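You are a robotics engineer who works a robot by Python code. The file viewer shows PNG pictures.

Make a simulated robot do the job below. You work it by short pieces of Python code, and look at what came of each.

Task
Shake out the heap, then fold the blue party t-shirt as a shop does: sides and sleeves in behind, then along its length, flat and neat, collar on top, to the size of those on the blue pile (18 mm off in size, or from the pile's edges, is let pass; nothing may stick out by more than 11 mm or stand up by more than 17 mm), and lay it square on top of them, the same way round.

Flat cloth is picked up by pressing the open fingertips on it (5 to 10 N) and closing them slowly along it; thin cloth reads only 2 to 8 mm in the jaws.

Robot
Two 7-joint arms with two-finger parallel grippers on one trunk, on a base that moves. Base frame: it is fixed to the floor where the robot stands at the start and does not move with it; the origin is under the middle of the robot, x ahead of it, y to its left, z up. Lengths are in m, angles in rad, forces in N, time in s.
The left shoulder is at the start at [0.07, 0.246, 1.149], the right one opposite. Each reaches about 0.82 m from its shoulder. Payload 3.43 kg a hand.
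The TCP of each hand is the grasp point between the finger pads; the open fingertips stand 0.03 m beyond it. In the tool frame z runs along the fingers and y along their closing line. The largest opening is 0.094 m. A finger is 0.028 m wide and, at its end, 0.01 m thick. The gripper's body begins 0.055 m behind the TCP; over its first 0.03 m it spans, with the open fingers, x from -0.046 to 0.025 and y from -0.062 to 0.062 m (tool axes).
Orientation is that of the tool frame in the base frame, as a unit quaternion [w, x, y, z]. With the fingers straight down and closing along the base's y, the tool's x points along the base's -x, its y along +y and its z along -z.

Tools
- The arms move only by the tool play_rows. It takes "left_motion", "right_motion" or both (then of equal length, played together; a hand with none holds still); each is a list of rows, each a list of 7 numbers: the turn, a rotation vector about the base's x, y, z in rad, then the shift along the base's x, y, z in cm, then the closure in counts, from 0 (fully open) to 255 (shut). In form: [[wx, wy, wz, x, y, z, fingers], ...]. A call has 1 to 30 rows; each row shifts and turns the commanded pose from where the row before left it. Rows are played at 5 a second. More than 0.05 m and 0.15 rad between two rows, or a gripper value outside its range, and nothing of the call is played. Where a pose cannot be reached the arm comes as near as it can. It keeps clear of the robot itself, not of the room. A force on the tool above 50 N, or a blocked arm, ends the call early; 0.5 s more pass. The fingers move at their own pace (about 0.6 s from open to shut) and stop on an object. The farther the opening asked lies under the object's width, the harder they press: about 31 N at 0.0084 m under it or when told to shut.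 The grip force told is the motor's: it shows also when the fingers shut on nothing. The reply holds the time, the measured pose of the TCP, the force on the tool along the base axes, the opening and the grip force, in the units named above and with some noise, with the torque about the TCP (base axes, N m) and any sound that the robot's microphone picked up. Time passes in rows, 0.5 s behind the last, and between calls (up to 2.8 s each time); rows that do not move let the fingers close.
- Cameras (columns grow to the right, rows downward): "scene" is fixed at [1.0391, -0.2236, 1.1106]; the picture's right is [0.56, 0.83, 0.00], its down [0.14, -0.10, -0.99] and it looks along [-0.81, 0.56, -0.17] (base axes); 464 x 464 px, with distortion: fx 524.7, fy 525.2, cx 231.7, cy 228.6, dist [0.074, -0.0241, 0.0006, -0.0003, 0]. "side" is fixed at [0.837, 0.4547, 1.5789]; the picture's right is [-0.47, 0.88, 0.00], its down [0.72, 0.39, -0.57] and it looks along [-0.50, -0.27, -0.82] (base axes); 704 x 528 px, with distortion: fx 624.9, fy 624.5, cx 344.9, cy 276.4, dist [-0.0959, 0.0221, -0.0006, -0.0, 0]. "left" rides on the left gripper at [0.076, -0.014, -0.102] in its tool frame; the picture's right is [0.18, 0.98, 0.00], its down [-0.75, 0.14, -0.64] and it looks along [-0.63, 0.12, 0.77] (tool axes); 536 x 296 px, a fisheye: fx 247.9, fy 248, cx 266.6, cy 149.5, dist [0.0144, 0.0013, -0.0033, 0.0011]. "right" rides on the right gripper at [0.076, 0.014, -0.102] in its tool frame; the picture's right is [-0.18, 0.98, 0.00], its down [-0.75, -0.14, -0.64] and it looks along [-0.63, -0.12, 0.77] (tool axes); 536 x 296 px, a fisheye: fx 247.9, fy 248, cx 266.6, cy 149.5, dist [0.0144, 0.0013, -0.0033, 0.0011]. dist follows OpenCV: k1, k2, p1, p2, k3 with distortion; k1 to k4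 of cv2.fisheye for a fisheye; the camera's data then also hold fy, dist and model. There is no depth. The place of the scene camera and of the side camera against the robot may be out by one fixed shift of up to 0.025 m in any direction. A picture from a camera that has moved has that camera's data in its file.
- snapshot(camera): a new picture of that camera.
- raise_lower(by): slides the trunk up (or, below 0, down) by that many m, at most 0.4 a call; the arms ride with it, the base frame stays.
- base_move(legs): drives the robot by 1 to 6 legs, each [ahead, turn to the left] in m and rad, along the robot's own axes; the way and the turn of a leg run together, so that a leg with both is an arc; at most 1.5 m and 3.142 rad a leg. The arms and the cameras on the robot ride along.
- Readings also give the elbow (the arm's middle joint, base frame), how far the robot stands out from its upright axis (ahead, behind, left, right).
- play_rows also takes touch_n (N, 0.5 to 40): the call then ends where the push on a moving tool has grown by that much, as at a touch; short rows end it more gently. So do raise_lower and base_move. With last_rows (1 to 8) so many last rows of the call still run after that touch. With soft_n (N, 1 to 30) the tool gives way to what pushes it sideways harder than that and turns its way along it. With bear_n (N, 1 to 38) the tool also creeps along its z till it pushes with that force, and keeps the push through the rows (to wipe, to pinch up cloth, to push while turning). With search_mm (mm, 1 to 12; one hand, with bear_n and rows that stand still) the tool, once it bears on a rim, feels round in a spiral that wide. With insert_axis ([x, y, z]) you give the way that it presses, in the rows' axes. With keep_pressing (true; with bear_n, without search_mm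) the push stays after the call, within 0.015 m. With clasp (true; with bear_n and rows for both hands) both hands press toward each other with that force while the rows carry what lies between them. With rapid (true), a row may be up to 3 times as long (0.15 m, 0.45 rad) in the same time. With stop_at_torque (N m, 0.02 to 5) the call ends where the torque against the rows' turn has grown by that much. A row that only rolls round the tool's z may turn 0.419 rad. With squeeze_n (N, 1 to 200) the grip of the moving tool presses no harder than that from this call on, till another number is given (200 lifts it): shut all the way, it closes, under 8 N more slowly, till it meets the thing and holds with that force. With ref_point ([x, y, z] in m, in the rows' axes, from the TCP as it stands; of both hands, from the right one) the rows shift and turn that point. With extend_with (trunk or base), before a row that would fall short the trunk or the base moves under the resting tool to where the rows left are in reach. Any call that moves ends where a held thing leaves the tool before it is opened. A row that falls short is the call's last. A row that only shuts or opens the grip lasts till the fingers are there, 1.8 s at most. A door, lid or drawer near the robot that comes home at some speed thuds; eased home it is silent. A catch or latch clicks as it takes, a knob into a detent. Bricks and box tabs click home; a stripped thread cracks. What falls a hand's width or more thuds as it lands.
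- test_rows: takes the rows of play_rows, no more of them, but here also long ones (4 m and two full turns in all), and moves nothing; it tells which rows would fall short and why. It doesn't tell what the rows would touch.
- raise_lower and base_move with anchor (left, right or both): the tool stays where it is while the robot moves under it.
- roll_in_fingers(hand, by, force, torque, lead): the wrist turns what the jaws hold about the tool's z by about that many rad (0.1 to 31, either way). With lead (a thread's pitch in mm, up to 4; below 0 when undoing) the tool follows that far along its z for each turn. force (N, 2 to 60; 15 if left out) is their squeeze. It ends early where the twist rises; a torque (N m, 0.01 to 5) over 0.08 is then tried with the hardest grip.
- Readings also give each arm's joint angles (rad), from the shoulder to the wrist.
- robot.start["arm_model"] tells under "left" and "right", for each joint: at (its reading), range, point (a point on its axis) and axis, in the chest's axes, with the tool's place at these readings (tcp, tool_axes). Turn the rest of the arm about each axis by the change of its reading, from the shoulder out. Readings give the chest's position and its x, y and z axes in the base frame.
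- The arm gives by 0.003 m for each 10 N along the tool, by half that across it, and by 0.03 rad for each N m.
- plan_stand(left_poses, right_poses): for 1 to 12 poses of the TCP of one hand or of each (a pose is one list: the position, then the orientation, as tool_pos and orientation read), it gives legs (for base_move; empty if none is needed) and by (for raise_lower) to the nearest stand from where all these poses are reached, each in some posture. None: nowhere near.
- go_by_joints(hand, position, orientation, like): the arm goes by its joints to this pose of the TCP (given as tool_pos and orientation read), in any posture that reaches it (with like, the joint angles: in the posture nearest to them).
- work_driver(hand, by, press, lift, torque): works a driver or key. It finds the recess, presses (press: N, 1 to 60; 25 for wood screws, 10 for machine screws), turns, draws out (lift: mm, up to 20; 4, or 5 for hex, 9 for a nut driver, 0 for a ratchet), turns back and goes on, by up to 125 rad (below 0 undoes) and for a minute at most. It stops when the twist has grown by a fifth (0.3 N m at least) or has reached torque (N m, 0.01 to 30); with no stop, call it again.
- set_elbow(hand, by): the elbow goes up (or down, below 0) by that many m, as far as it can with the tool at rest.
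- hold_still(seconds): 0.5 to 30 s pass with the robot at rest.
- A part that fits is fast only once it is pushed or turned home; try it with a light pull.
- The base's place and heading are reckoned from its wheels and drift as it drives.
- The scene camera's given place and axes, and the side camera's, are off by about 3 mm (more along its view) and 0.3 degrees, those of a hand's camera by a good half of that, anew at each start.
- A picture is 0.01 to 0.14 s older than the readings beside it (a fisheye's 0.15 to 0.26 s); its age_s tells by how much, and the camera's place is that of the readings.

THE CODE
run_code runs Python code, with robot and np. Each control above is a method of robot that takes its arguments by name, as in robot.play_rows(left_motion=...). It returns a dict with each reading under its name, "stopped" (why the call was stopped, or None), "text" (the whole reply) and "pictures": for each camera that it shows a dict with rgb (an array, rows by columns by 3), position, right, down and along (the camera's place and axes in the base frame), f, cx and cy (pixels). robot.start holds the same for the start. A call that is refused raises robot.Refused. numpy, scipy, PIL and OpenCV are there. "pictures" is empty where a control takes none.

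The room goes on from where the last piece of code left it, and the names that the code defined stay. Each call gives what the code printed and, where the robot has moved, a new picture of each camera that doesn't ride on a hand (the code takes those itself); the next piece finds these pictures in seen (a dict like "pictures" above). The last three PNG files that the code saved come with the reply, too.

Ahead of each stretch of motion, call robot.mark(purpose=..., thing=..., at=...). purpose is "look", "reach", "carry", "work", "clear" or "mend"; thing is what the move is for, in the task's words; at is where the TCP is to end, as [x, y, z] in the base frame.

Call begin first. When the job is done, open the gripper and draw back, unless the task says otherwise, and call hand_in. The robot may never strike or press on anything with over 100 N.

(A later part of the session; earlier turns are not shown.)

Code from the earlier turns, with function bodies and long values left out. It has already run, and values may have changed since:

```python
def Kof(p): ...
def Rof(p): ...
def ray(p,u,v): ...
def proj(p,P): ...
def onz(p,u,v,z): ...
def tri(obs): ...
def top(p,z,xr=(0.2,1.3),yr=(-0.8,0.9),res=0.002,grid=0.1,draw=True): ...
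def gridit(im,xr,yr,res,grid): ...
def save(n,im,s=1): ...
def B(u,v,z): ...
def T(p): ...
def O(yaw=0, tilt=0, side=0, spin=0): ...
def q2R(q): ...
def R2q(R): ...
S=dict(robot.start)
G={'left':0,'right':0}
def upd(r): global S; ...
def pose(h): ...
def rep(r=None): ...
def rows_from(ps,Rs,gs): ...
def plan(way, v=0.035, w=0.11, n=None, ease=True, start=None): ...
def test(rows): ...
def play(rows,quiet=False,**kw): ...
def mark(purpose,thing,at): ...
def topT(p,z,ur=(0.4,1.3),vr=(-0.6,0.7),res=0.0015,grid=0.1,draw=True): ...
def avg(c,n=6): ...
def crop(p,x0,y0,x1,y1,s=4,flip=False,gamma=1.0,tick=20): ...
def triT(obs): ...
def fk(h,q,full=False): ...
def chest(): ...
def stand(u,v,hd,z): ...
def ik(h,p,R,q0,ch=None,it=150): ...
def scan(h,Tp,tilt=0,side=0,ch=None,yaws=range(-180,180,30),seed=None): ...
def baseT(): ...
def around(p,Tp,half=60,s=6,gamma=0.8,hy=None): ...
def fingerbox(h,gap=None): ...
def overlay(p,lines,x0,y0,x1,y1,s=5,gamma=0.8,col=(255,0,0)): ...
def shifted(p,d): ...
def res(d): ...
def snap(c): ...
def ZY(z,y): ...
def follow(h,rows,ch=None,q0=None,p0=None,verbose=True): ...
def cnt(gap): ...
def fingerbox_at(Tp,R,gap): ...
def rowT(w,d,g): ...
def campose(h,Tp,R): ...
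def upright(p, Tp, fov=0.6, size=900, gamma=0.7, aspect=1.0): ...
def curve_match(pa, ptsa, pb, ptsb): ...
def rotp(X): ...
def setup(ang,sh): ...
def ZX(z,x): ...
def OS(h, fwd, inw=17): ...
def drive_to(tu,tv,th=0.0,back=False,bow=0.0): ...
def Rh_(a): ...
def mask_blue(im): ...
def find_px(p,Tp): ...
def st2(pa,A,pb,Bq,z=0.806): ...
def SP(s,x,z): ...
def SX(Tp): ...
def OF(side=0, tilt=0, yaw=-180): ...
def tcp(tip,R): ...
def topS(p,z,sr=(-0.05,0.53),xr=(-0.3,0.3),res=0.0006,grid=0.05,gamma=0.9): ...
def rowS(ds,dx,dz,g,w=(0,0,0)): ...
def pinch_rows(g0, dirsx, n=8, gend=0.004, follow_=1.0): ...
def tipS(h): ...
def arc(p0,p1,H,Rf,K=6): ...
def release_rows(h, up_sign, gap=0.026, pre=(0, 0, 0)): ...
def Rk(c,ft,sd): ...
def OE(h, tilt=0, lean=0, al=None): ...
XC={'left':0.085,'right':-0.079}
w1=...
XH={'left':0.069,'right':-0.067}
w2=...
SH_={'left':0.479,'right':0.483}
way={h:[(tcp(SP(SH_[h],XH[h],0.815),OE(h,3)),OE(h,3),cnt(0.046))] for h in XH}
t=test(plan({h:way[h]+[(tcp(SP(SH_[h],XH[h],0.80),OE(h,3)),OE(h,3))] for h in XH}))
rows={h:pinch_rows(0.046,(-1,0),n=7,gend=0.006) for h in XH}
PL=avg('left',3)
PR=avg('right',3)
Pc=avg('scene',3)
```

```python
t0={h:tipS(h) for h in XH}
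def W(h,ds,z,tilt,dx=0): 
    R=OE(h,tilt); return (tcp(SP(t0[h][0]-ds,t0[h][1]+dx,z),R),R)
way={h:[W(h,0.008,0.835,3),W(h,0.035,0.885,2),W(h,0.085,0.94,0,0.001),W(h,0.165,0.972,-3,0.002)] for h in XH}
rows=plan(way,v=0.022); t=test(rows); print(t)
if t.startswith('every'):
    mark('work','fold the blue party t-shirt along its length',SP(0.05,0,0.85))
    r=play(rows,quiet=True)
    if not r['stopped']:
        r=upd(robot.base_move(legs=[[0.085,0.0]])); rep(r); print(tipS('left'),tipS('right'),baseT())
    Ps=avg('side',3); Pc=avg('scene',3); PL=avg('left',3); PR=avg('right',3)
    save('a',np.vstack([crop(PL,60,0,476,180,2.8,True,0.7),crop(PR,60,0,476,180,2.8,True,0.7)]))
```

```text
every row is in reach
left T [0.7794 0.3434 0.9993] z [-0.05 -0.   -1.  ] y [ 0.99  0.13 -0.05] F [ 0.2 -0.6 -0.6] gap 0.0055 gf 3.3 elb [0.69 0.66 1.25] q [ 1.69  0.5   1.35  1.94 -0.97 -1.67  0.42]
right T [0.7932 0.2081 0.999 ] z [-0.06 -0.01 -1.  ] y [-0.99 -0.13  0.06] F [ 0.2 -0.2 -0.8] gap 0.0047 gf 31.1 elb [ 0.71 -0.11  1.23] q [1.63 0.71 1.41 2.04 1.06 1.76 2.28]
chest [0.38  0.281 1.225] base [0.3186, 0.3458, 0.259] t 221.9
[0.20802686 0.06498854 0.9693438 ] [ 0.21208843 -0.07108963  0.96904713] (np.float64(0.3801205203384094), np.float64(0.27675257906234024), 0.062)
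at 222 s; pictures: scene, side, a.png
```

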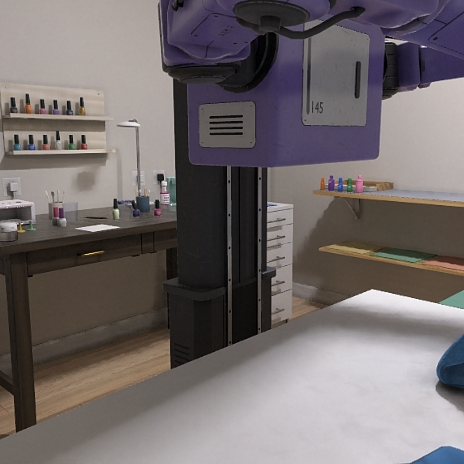

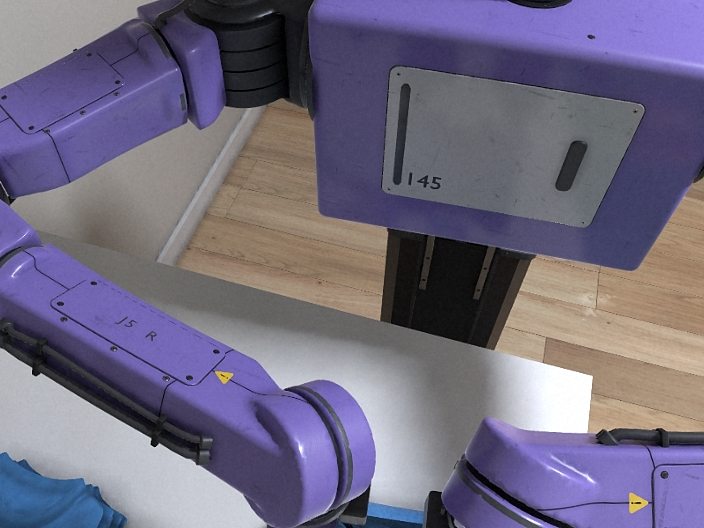

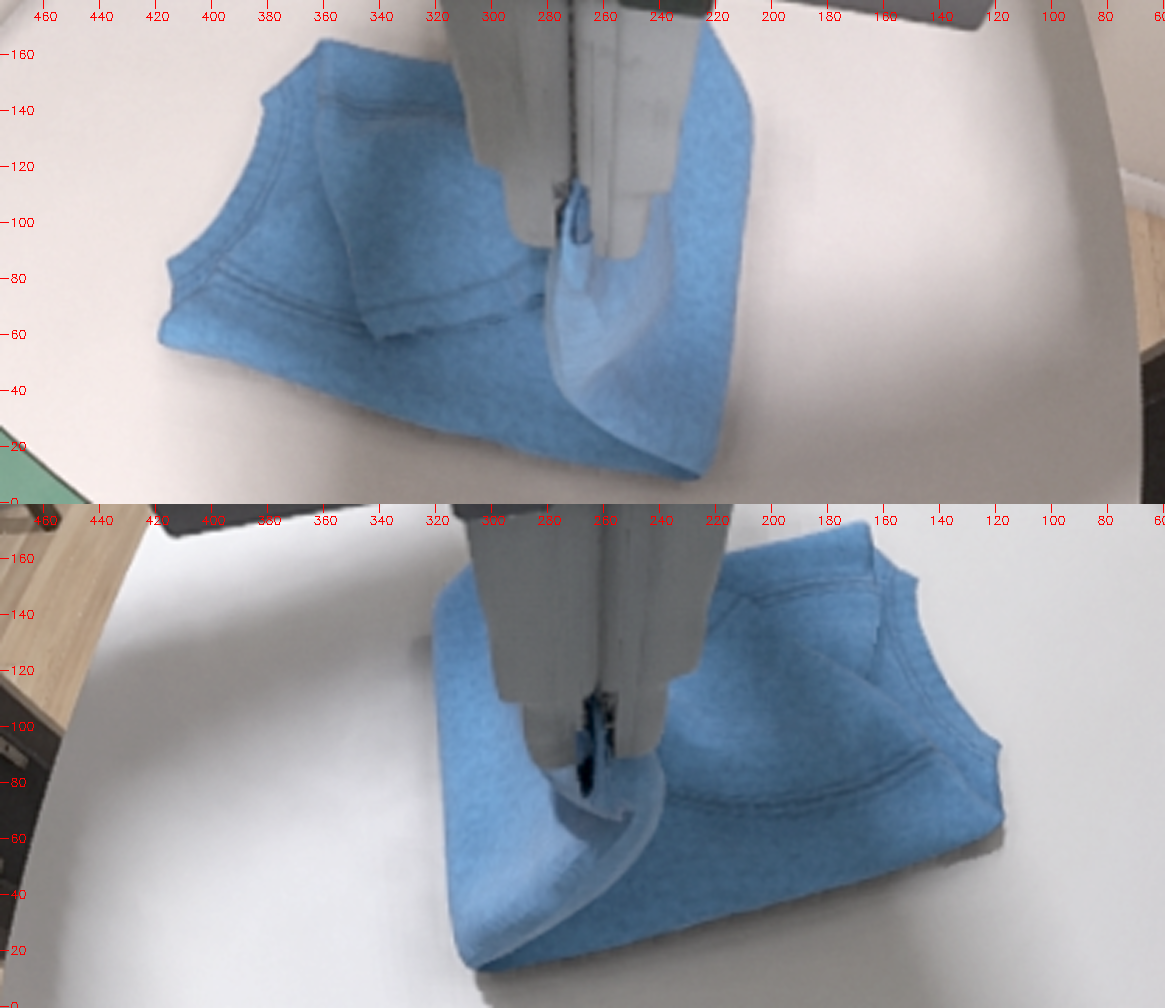

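```python
save('a',np.hstack([topS(p,0.806,sr=(-0.03,0.3),xr=(-0.13,0.13),res=0.0004,grid=0.02) for p in (PL,PR)]))
def tS(obs): X,e=triT(obs); return SX(X).round(4),e
print('collar L',tS([(PL,415,86),(PR,147.5,153)]),'collar R',tS([(PL,381.5,144),(PR,118,93)]))
print('corner L',tS([(PL,418,58),(PR,165.5,172)]),'corner R',tS([(PL,360,165),(PR,117,67)]))
```

```text
collar L (array([0.0034, 0.0584, 0.8066]), [0.0022, 0.0022]) collar R (array([ 0.0053, -0.052 ,  0.8019]), [0.0027, 0.0027])
corner L (array([0.0217, 0.0985, 0.8136]), [0.0032, 0.0032]) corner R (array([ 0.0318, -0.0911,  0.8158]), [0.0024, 0.0024])
at 222 s; pictures: a.png
```

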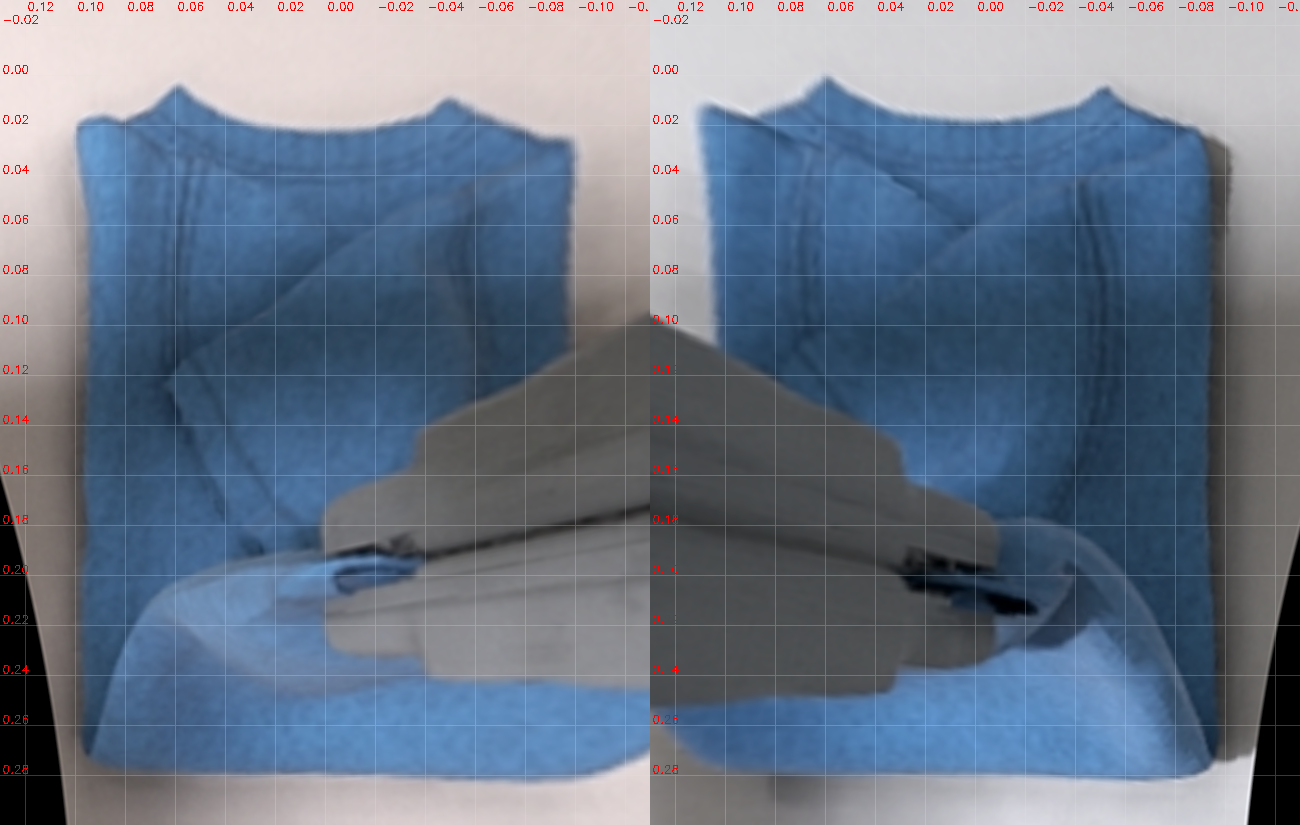

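```python
XF={'left':0.073,'right':-0.062}; DS={'left':0.0,'right':0.005}
def W2(h,s,hh,tilt,f=1.0):
    R=OE(h,tilt); x0=tipS(h)[1]; return (tcp(SP(s+DS[h],x0+(XF[h]-x0)*f,0.80+hh),R),R)
for tf in (-20,-12):
    way={h:[W2(h,0.185,0.198,-5,0.5),W2(h,0.14,0.18,tf*0.5),W2(h,0.095,0.14,tf*0.7),W2(h,0.066,0.09,tf*0.9),W2(h,0.053,0.05,tf),W2(h,0.050,0.027,tf)] for h in XH}
    rows=plan(way,v=0.018); t=test(rows); print(tf,len(rows['left']),t)
    if t.startswith('every'): break
if t.startswith('every'):
    play(rows); print(tipS('left'),tipS('right'))
    Ps=avg('side',3); Pc=avg('scene',3); PL=avg('left',3); PR=avg('right',3)
    save('a',np.vstack([crop(PL,0,0,536,190,2.4,True,0.7),crop(PR,0,0,536,190,2.4,True,0.7)]))
    save('b',np.hstack([topS(p,0.812,sr=(-0.03,0.3),xr=(-0.13,0.13),res=0.0004,grid=0.02) for p in (PL,PR)]))
```

```text
-20 17 every row is in reach
left T [0.9422 0.3732 0.8562] z [-0.34 -0.05 -0.94] y [ 0.93  0.13 -0.34] F [ 0.6 -0.3  0.6] gap 0.0055 gf 3.4 elb [0.71 0.5  1.14] q [ 1.3  -0.07  1.36  0.45 -0.72 -1.86 -0.41]
right T [0.9556 0.2389 0.856 ] z [-0.34 -0.05 -0.94] y [-0.93 -0.12  0.34] F [0.3 0.1 0.6] gap 0.0046 gf 30.9 elb [0.74 0.1  1.14] q [ 1.33 -0.05  1.26  0.44  1.28  1.87  1.39]
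chest [0.379 0.281 1.223] base [0.3186, 0.3459, 0.259] t 226.2
TEXT: left joints allow a turn about the tool's z of: [2.618, -3.491] | right joints allow a turn about the tool's z of: [1.571, -4.363]
[0.05138508 0.07310285 0.82800884] [ 0.05552423 -0.06179107  0.8277932 ]
at 226 s; pictures: scene, side, a.png, b.png
```

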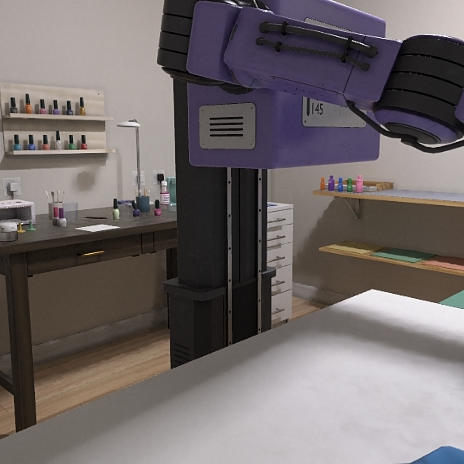

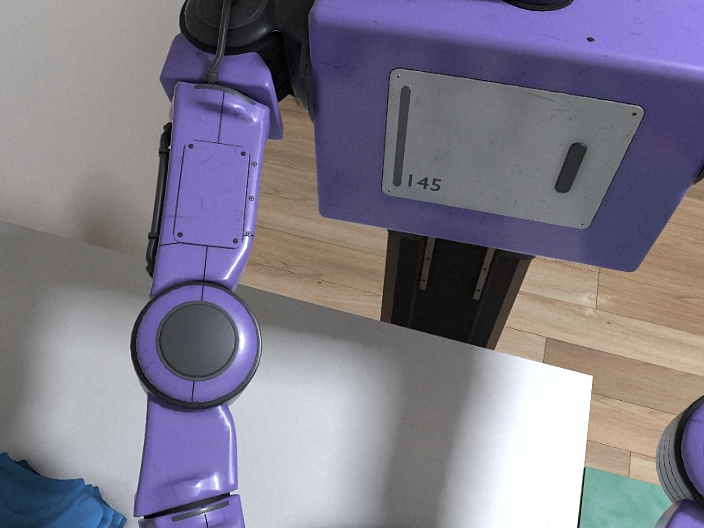

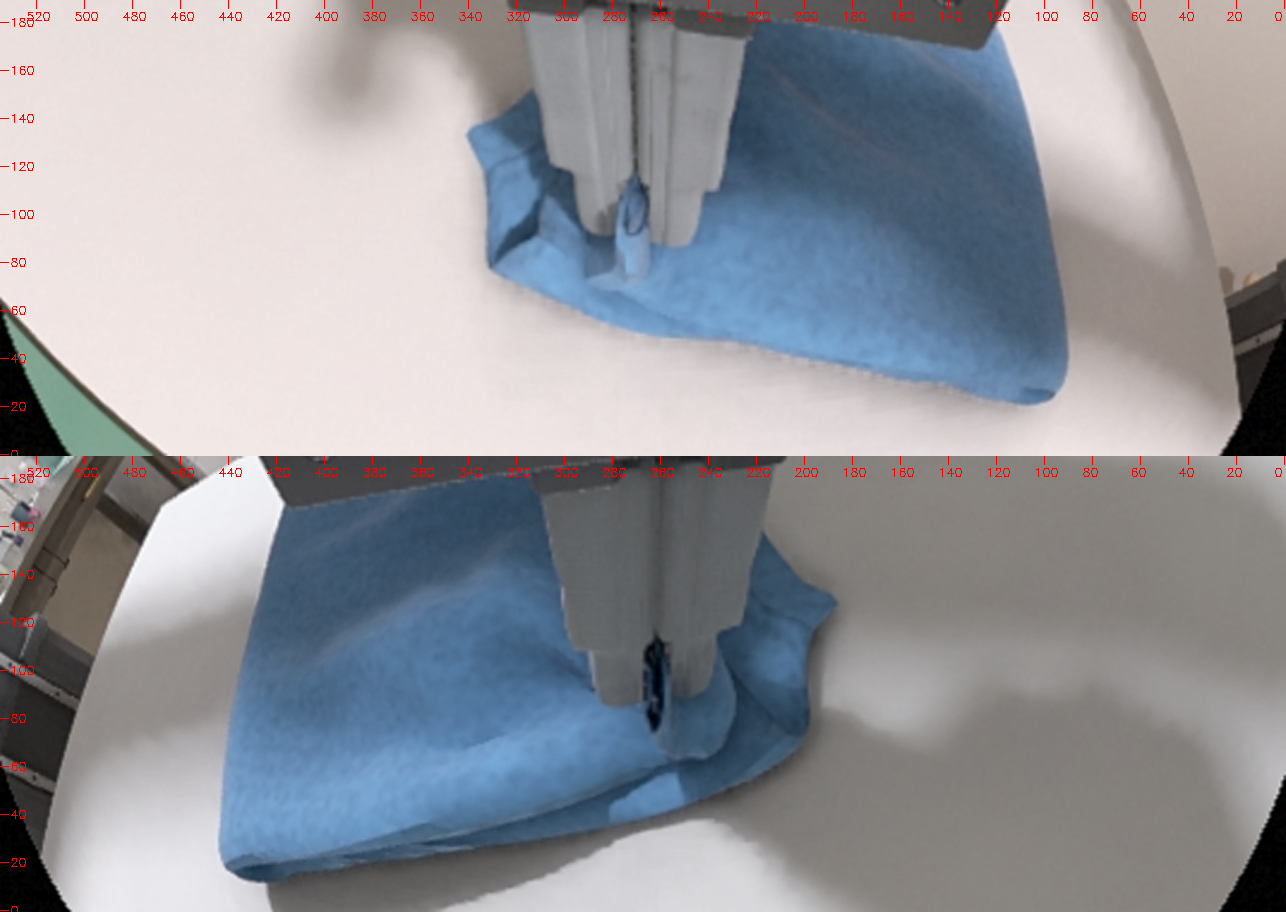

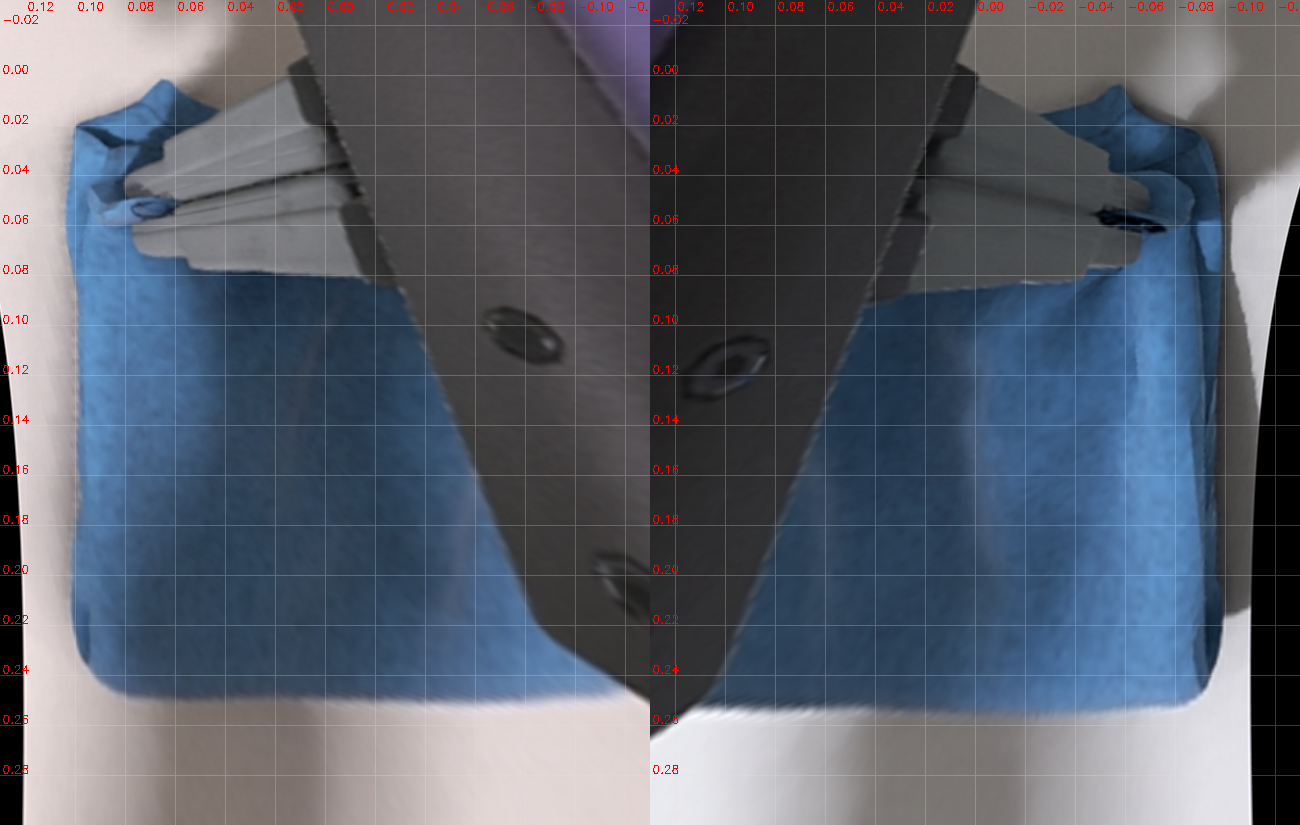

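```python
r1={};st={}
for h in XH: r1[h],st[h]=release_rows(h,1,gap=0.02,pre=(0.003,0,0))
G0=dict(G); G['left']=G['right']=cnt(0.02)
def W3(h,s,z,tilt,g,x=None):
    R=OE(h,tilt); return (tcp(SP(s+DS[h],XF[h] if x is None else x,z),R),R,cnt(g))
way={h:[W3(h,0.035,0.827,-10,0.02),W3(h,0.005,0.827,0,0.02),W3(h,0.0,0.85,3,0.03),W3(h,0.04,0.905,0,0.07,XF[h]*1.1)] for h in XH}
r2=plan(way,start=st,v=0.02); G.update(G0)
rows={h:r1[h]+r2[h] for h in r1}; t=test(rows); print(len(rows['left']),t)
if t.startswith('every'):
    mark('clear','hem of the blue party t-shirt',SP(0.04,0,0.935))
    play(rows)
    PL=avg('left',4); PR=avg('right',4)
    save('a',np.vstack([crop(PL,60,0,476,190,2.8,True,0.7),crop(PR,60,0,476,190,2.8,True,0.7)]))
    save('b',np.hstack([topS(p,0.815,sr=(-0.03,0.3),xr=(-0.13,0.13),res=0.0004,grid=0.02) for p in (PL,PR)]))
```

```text
14 every row is in reach
left T [0.9433 0.3803 0.9339] z [ 0.  0. -1.] y [0.99 0.13 0.  ] F [ 0.4 -0.3 -0.7] gap 0.0703 gf 0.2 elb [0.71 0.61 1.21] q [ 1.56  0.3   1.29  1.26 -1.03 -1.55 -0.11]
right T [0.9567 0.2318 0.9347] z [ 0. -0. -1.] y [-0.99 -0.13 -0.  ] F [ 0.2 -0.4 -0.6] gap 0.0696 gf 0.1 elb [ 0.75 -0.02  1.2 ] q [1.54 0.37 1.34 1.28 1.14 1.58 1.95]
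chest [0.379 0.281 1.222] base [0.3187, 0.3459, 0.259] t 229.6
TEXT: left joints allow a turn about the tool's z of: [2.967, -3.84] | right joints allow a turn about the tool's z of: [1.047, -4.887]
at 230 s; pictures: scene, side, a.png, b.png
```

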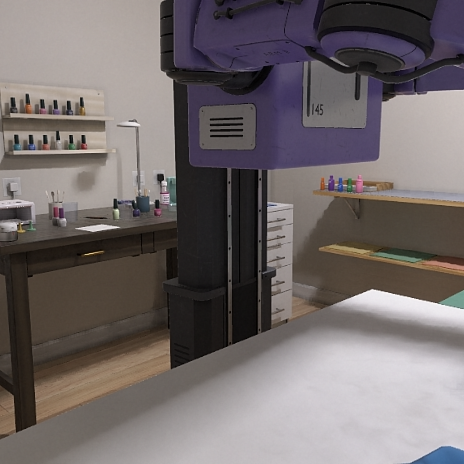

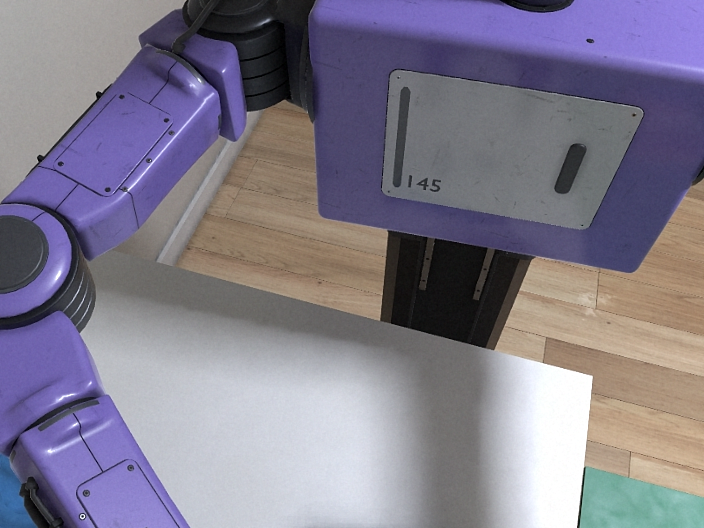

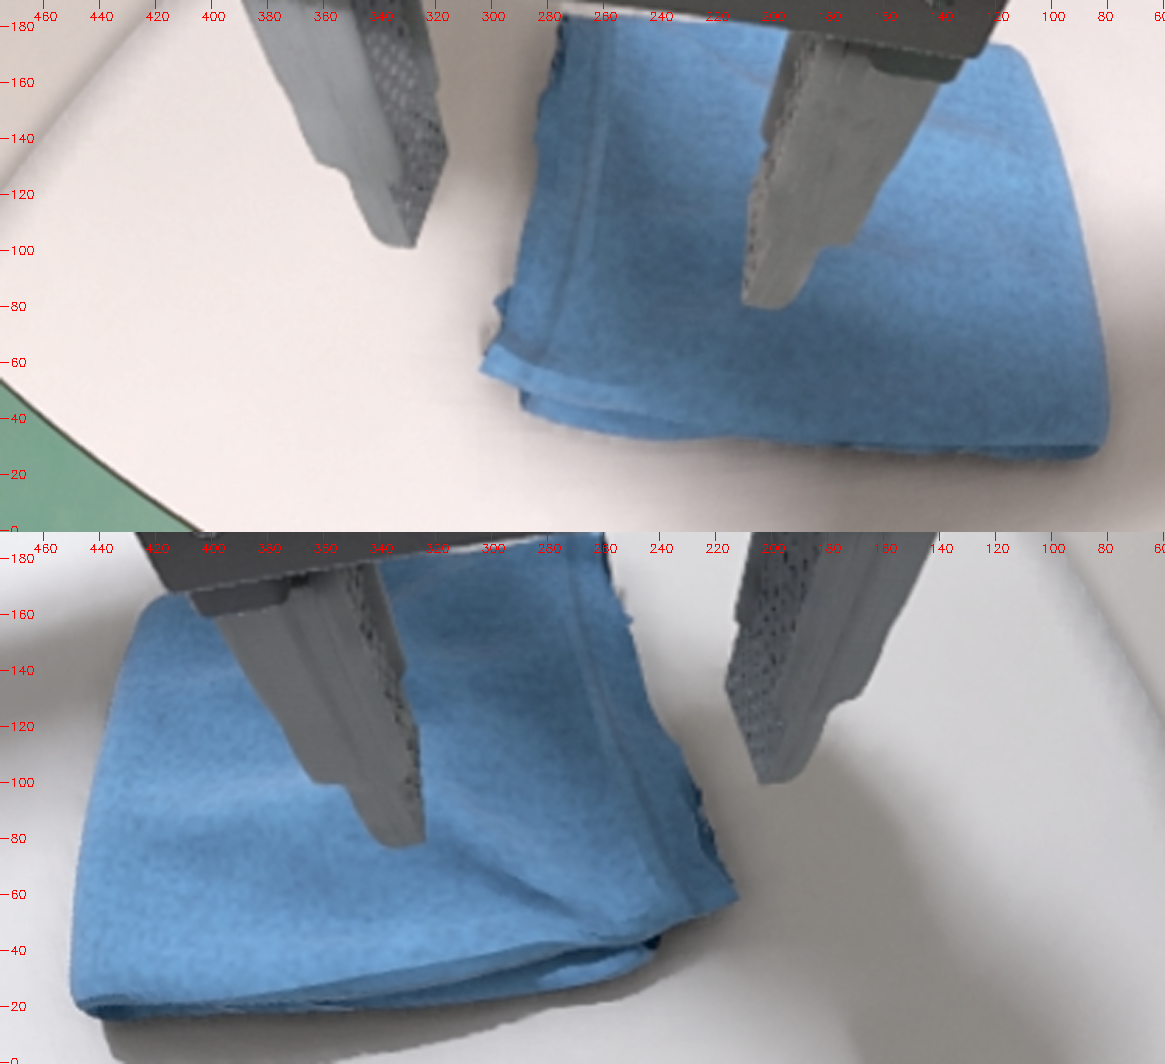

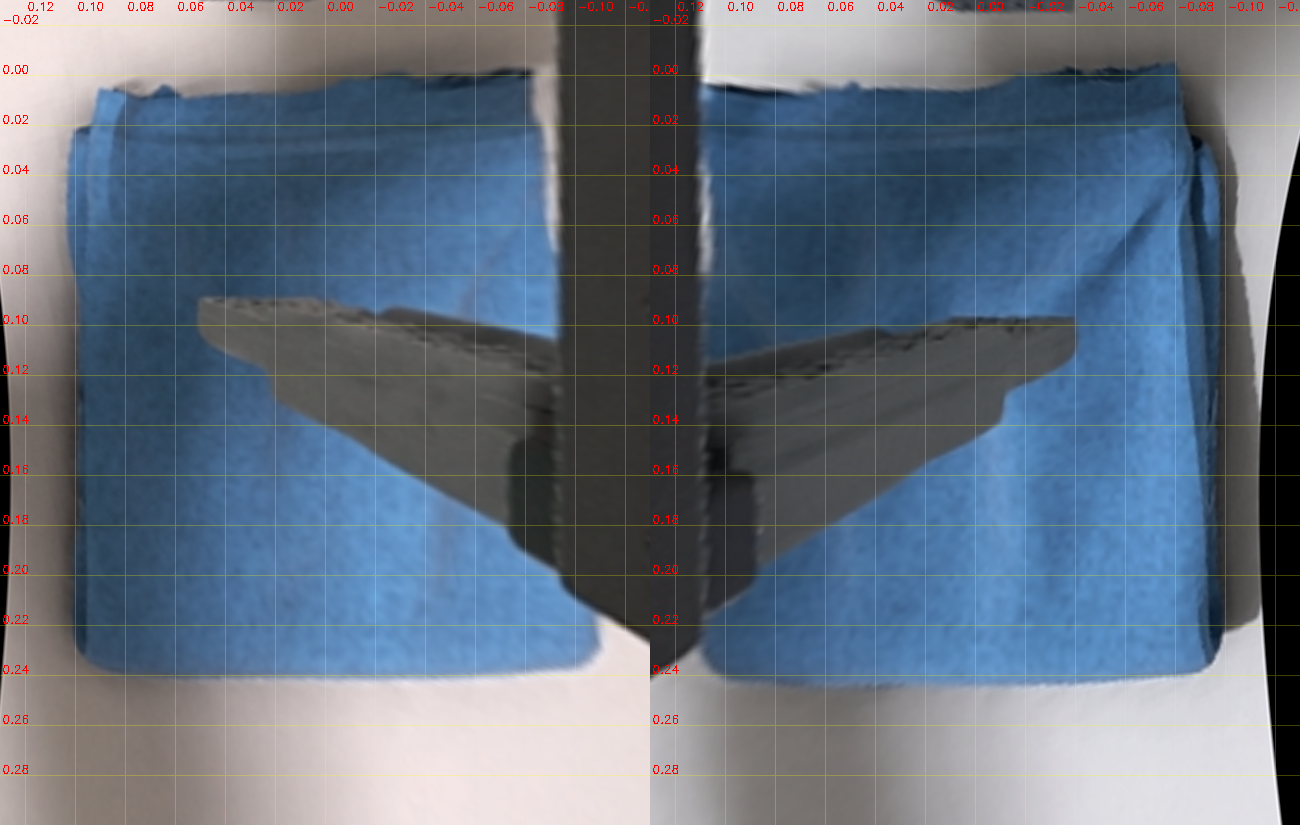

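```python
XG={'left':0.066,'right':-0.057}; SG={'left':0.014,'right':0.007}
mark('mend','hem of the blue party t-shirt',SP(0.01,0,0.839))
r=upd(robot.raise_lower(by=-0.05))
way={h:[(tcp(SP(SG[h],XG[h],0.832),OE(h,-5)),OE(h,-5),cnt(0.04)),(tcp(SP(SG[h],XG[h],0.8092),OE(h,-5)),OE(h,-5),cnt(0.04))] for h in XG}
rows=plan(way,v=0.012)
for h in rows: rows[h]+=[[0,0,0,0,0,0,cnt(0.04)]]*2
t=test(rows); print(t)
if t.startswith('every'):
    play(rows); print(tipS('left'),tipS('right'))
    PL=avg('left',3); PR=avg('right',3)
    save('a',np.vstack([crop(PL,130,20,400,180,4,True,0.6),crop(PR,130,20,400,180,4,True,0.6)]))
```

```text
every row is in reach
left T [0.9725 0.3694 0.8392] z [-0.08 -0.   -1.  ] y [ 0.99  0.13 -0.08] F [0.6 0.1 0.5] gap 0.0413 gf 0.1 elb [0.72 0.55 1.13] q [ 1.42  0.09  1.31  0.82 -0.96 -1.59 -0.32]
right T [0.9951 0.2491 0.8382] z [-0.09 -0.02 -1.  ] y [-0.99 -0.13  0.09] F [-0.1 -0.4  0.9] gap 0.0416 gf 0.0 elb [0.75 0.06 1.12] q [1.4  0.08 1.33 0.71 1.22 1.62 1.65]
chest [0.379 0.281 1.176] base [0.3186, 0.3459, 0.259] t 232.8
TEXT: left joints allow a turn about the tool's z of: [2.793, -3.491] | right joints allow a turn about the tool's z of: [1.396, -4.538]
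[0.01404495 0.06566721 0.80930525] [ 0.00755395 -0.05681764  0.80832407]
at 233 s; pictures: scene, side, a.png
```

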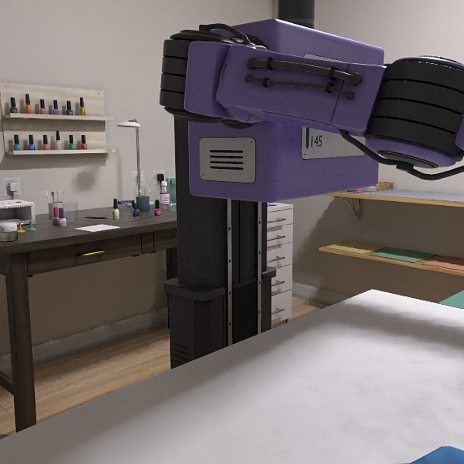

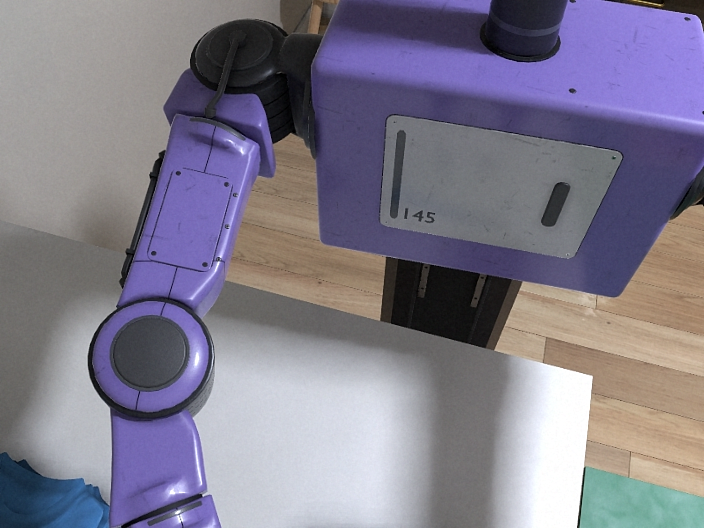

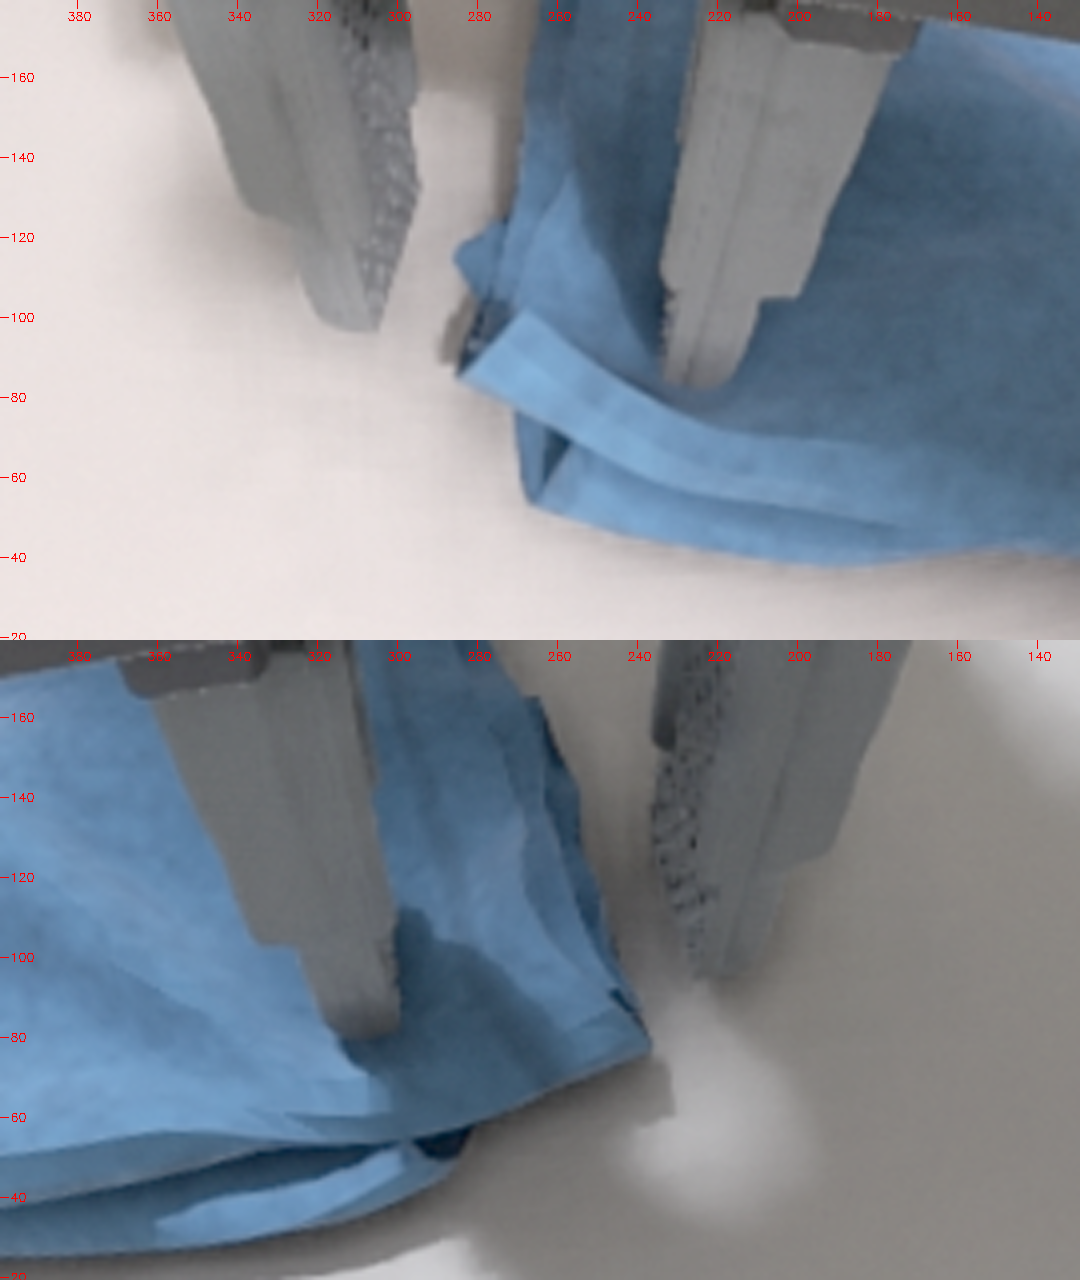

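```python
rows={h:pinch_rows(0.0413,(1,0),n=6,gend=0.005) for h in XG}
r=play(rows,quiet=True); print(S['left_finger_gap'],S['right_finger_gap'],tipS('left'),tipS('right'))
t0={h:tipS(h) for h in XG}
def W4(h,s,z,tilt):
    R=OE(h,tilt); return (tcp(SP(s+(0.0 if h=='left' else 0.0),t0[h][1],z),R),R)
way={h:[W4(h,t0[h][0]+0.012,0.835,-8),W4(h,0.07,0.865,-12),W4(h,0.105,0.895,-12)] for h in XG}
play(plan(way,v=0.015)); print(tipS('left'),tipS('right'))
PL=avg('left',3); PR=avg('right',3)
save('a',np.vstack([crop(PL,0,0,536,190,2.4,True,0.7),crop(PR,0,0,536,190,2.4,True,0.7)]))
save('b',np.hstack([topS(p,0.812,sr=(-0.03,0.3),xr=(-0.13,0.13),res=0.0004,grid=0.02) for p in (PL,PR)]))
```

```text
0.0045 0.0032 [0.03281316 0.06587398 0.80890914] [ 0.02594172 -0.05663401  0.80921963]
left T [0.8862 0.3589 0.9239] z [-0.21 -0.03 -0.98] y [ 0.97  0.13 -0.21] F [ 0.5 -0.9 -0.8] gap 0.0045 gf 30.7 elb [0.71 0.61 1.18] q [ 1.63  0.32  1.31  1.36 -0.74 -1.74  0.02]
right T [0.902  0.2373 0.9238] z [-0.2  -0.02 -0.98] y [-0.97 -0.13  0.21] F [ 0.5  0.1 -0.3] gap 0.0032 gf 31.4 elb [ 0.75 -0.03  1.17] q [1.61 0.39 1.35 1.37 1.24 1.81 1.88]
chest [0.379 0.281 1.171] base [0.3187, 0.3459, 0.259] t 241.8
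TEXT: left joints allow a turn about the tool's z of: [3.665, -3.84] | right joints allow a turn about the tool's z of: [1.92, -4.887]
[0.10474456 0.06630533 0.89455678] [ 0.104866   -0.05613388  0.89444369]
at 242 s; pictures: scene, side, a.png, b.png
```

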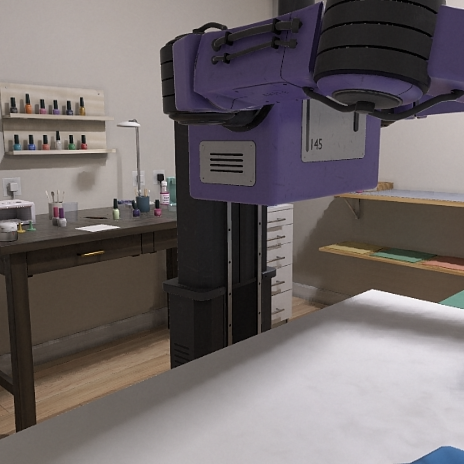

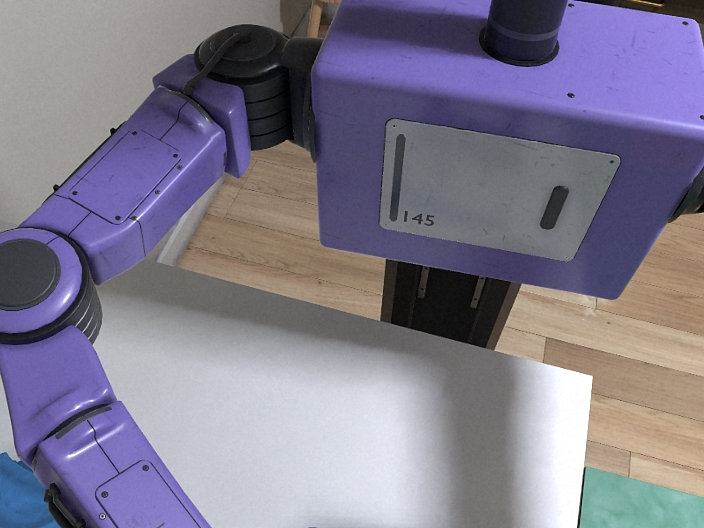

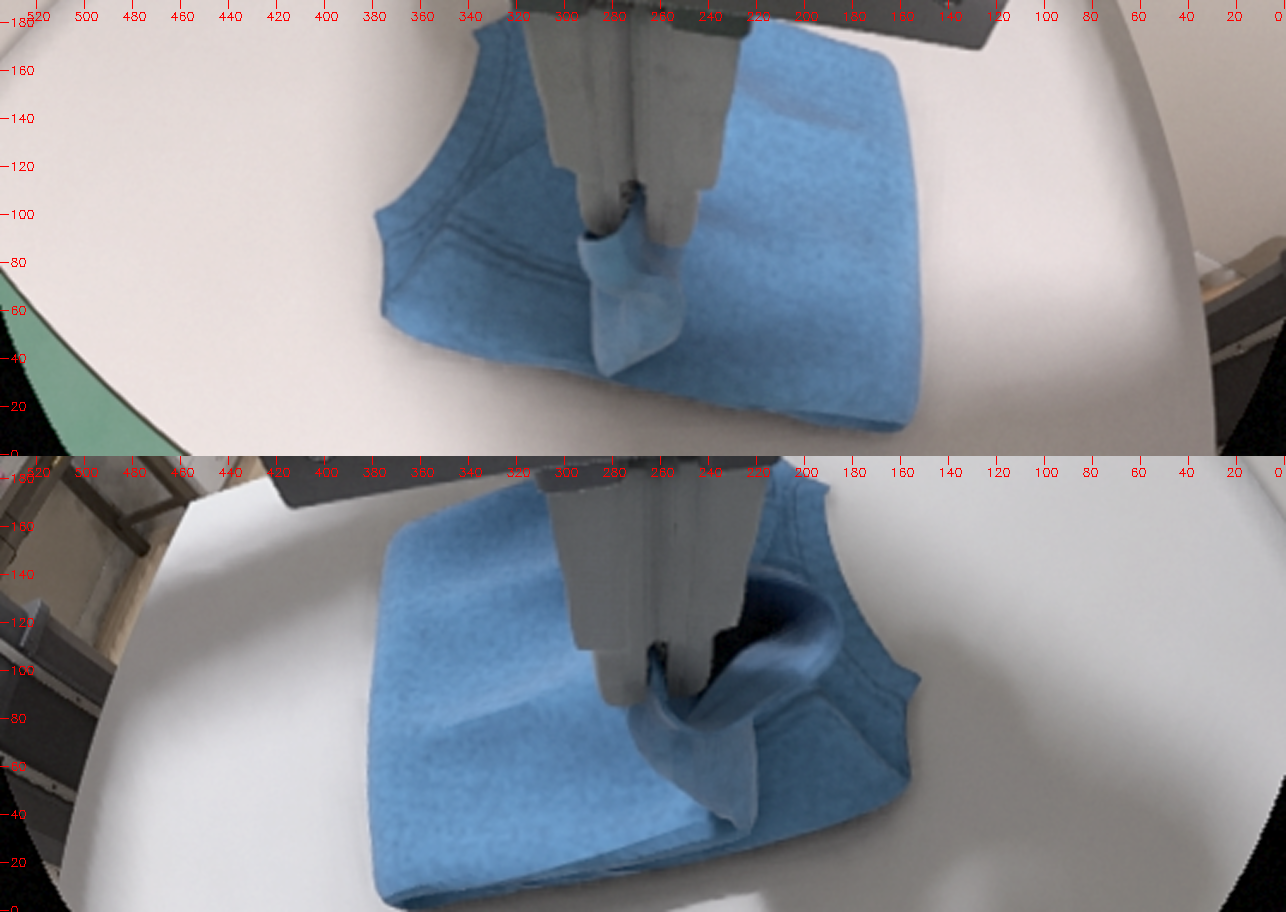

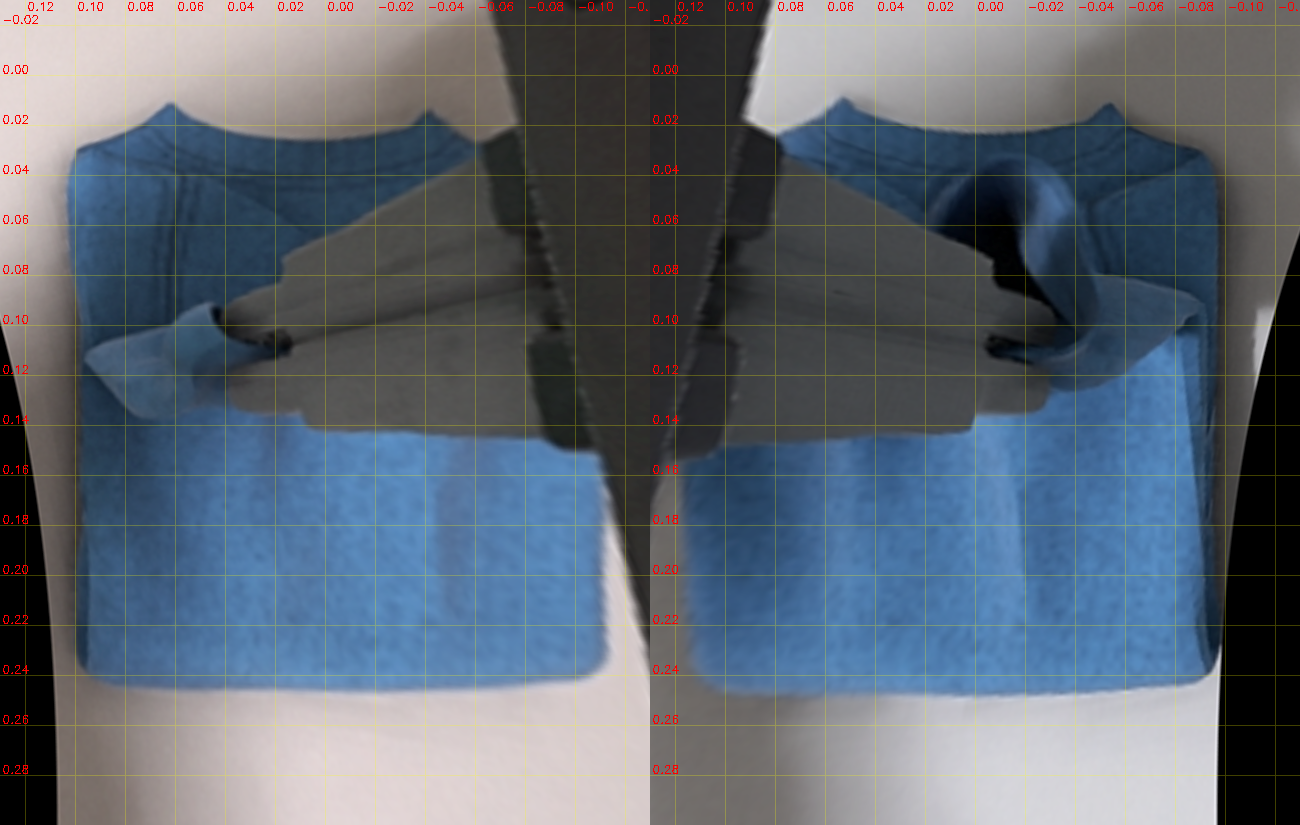

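```python
DS2={'left':0.0,'right':0.002}
def W5(h,s,hh,tilt):
    R=OE(h,tilt); return (tcp(SP(s+DS2[h],t0[h][1],0.80+hh),R),R)
way={h:[W5(h,0.15,0.147,-8),W5(h,0.20,0.19,-4),W5(h,0.25,0.206,0),W5(h,0.278,0.19,0),W5(h,0.272,0.172,0),W5(h,0.22,0.166,-6),W5(h,0.155,0.14,-14),W5(h,0.105,0.092,-22),W5(h,0.082,0.052,-26),W5(h,0.074,0.033,-26)] for h in XG}
rows=plan(way,v=0.02); t=test(rows); print(len(rows['left']),t)
if t.startswith('every'):
    mark('mend','hem of the blue party t-shirt',SP(0.06,0,0.86))
    play(rows); print(tipS('left'),tipS('right'))
    PL=avg('left',3); PR=avg('right',3)
    save('a',np.vstack([crop(PL,0,0,536,190,2.4,True,0.7),crop(PR,0,0,536,190,2.4,True,0.7)]))
    save('b',np.hstack([topS(p,0.812,sr=(-0.03,0.3),xr=(-0.13,0.13),res=0.0004,grid=0.02) for p in (PL,PR)]))
```

```text
28 every row is in reach
left T [0.9236 0.3628 0.8601] z [-0.43 -0.06 -0.9 ] y [ 0.89  0.11 -0.43] F [ 0.2 -0.5  0.6] gap 0.0043 gf 31.0 elb [0.72 0.52 1.12] q [ 1.42  0.01  1.3   0.65 -0.5  -2.   -0.24]
right T [0.9379 0.241  0.8593] z [-0.44 -0.06 -0.9 ] y [-0.89 -0.11  0.44] F [ 0.1  0.5 -0.4] gap 0.0032 gf 31.3 elb [0.75 0.08 1.13] q [1.45 0.01 1.19 0.61 1.36 2.03 1.39]
chest [0.379 0.281 1.175] base [0.3186, 0.3459, 0.259] t 251.4
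TEXT: left joints allow a turn about the tool's z of: [2.967, -3.491] | right joints allow a turn about the tool's z of: [1.571, -4.363]
[0.07391922 0.06526523 0.8330689 ] [ 0.07578602 -0.05739883  0.83234822]
at 252 s; pictures: scene, side, a.png, b.png
```

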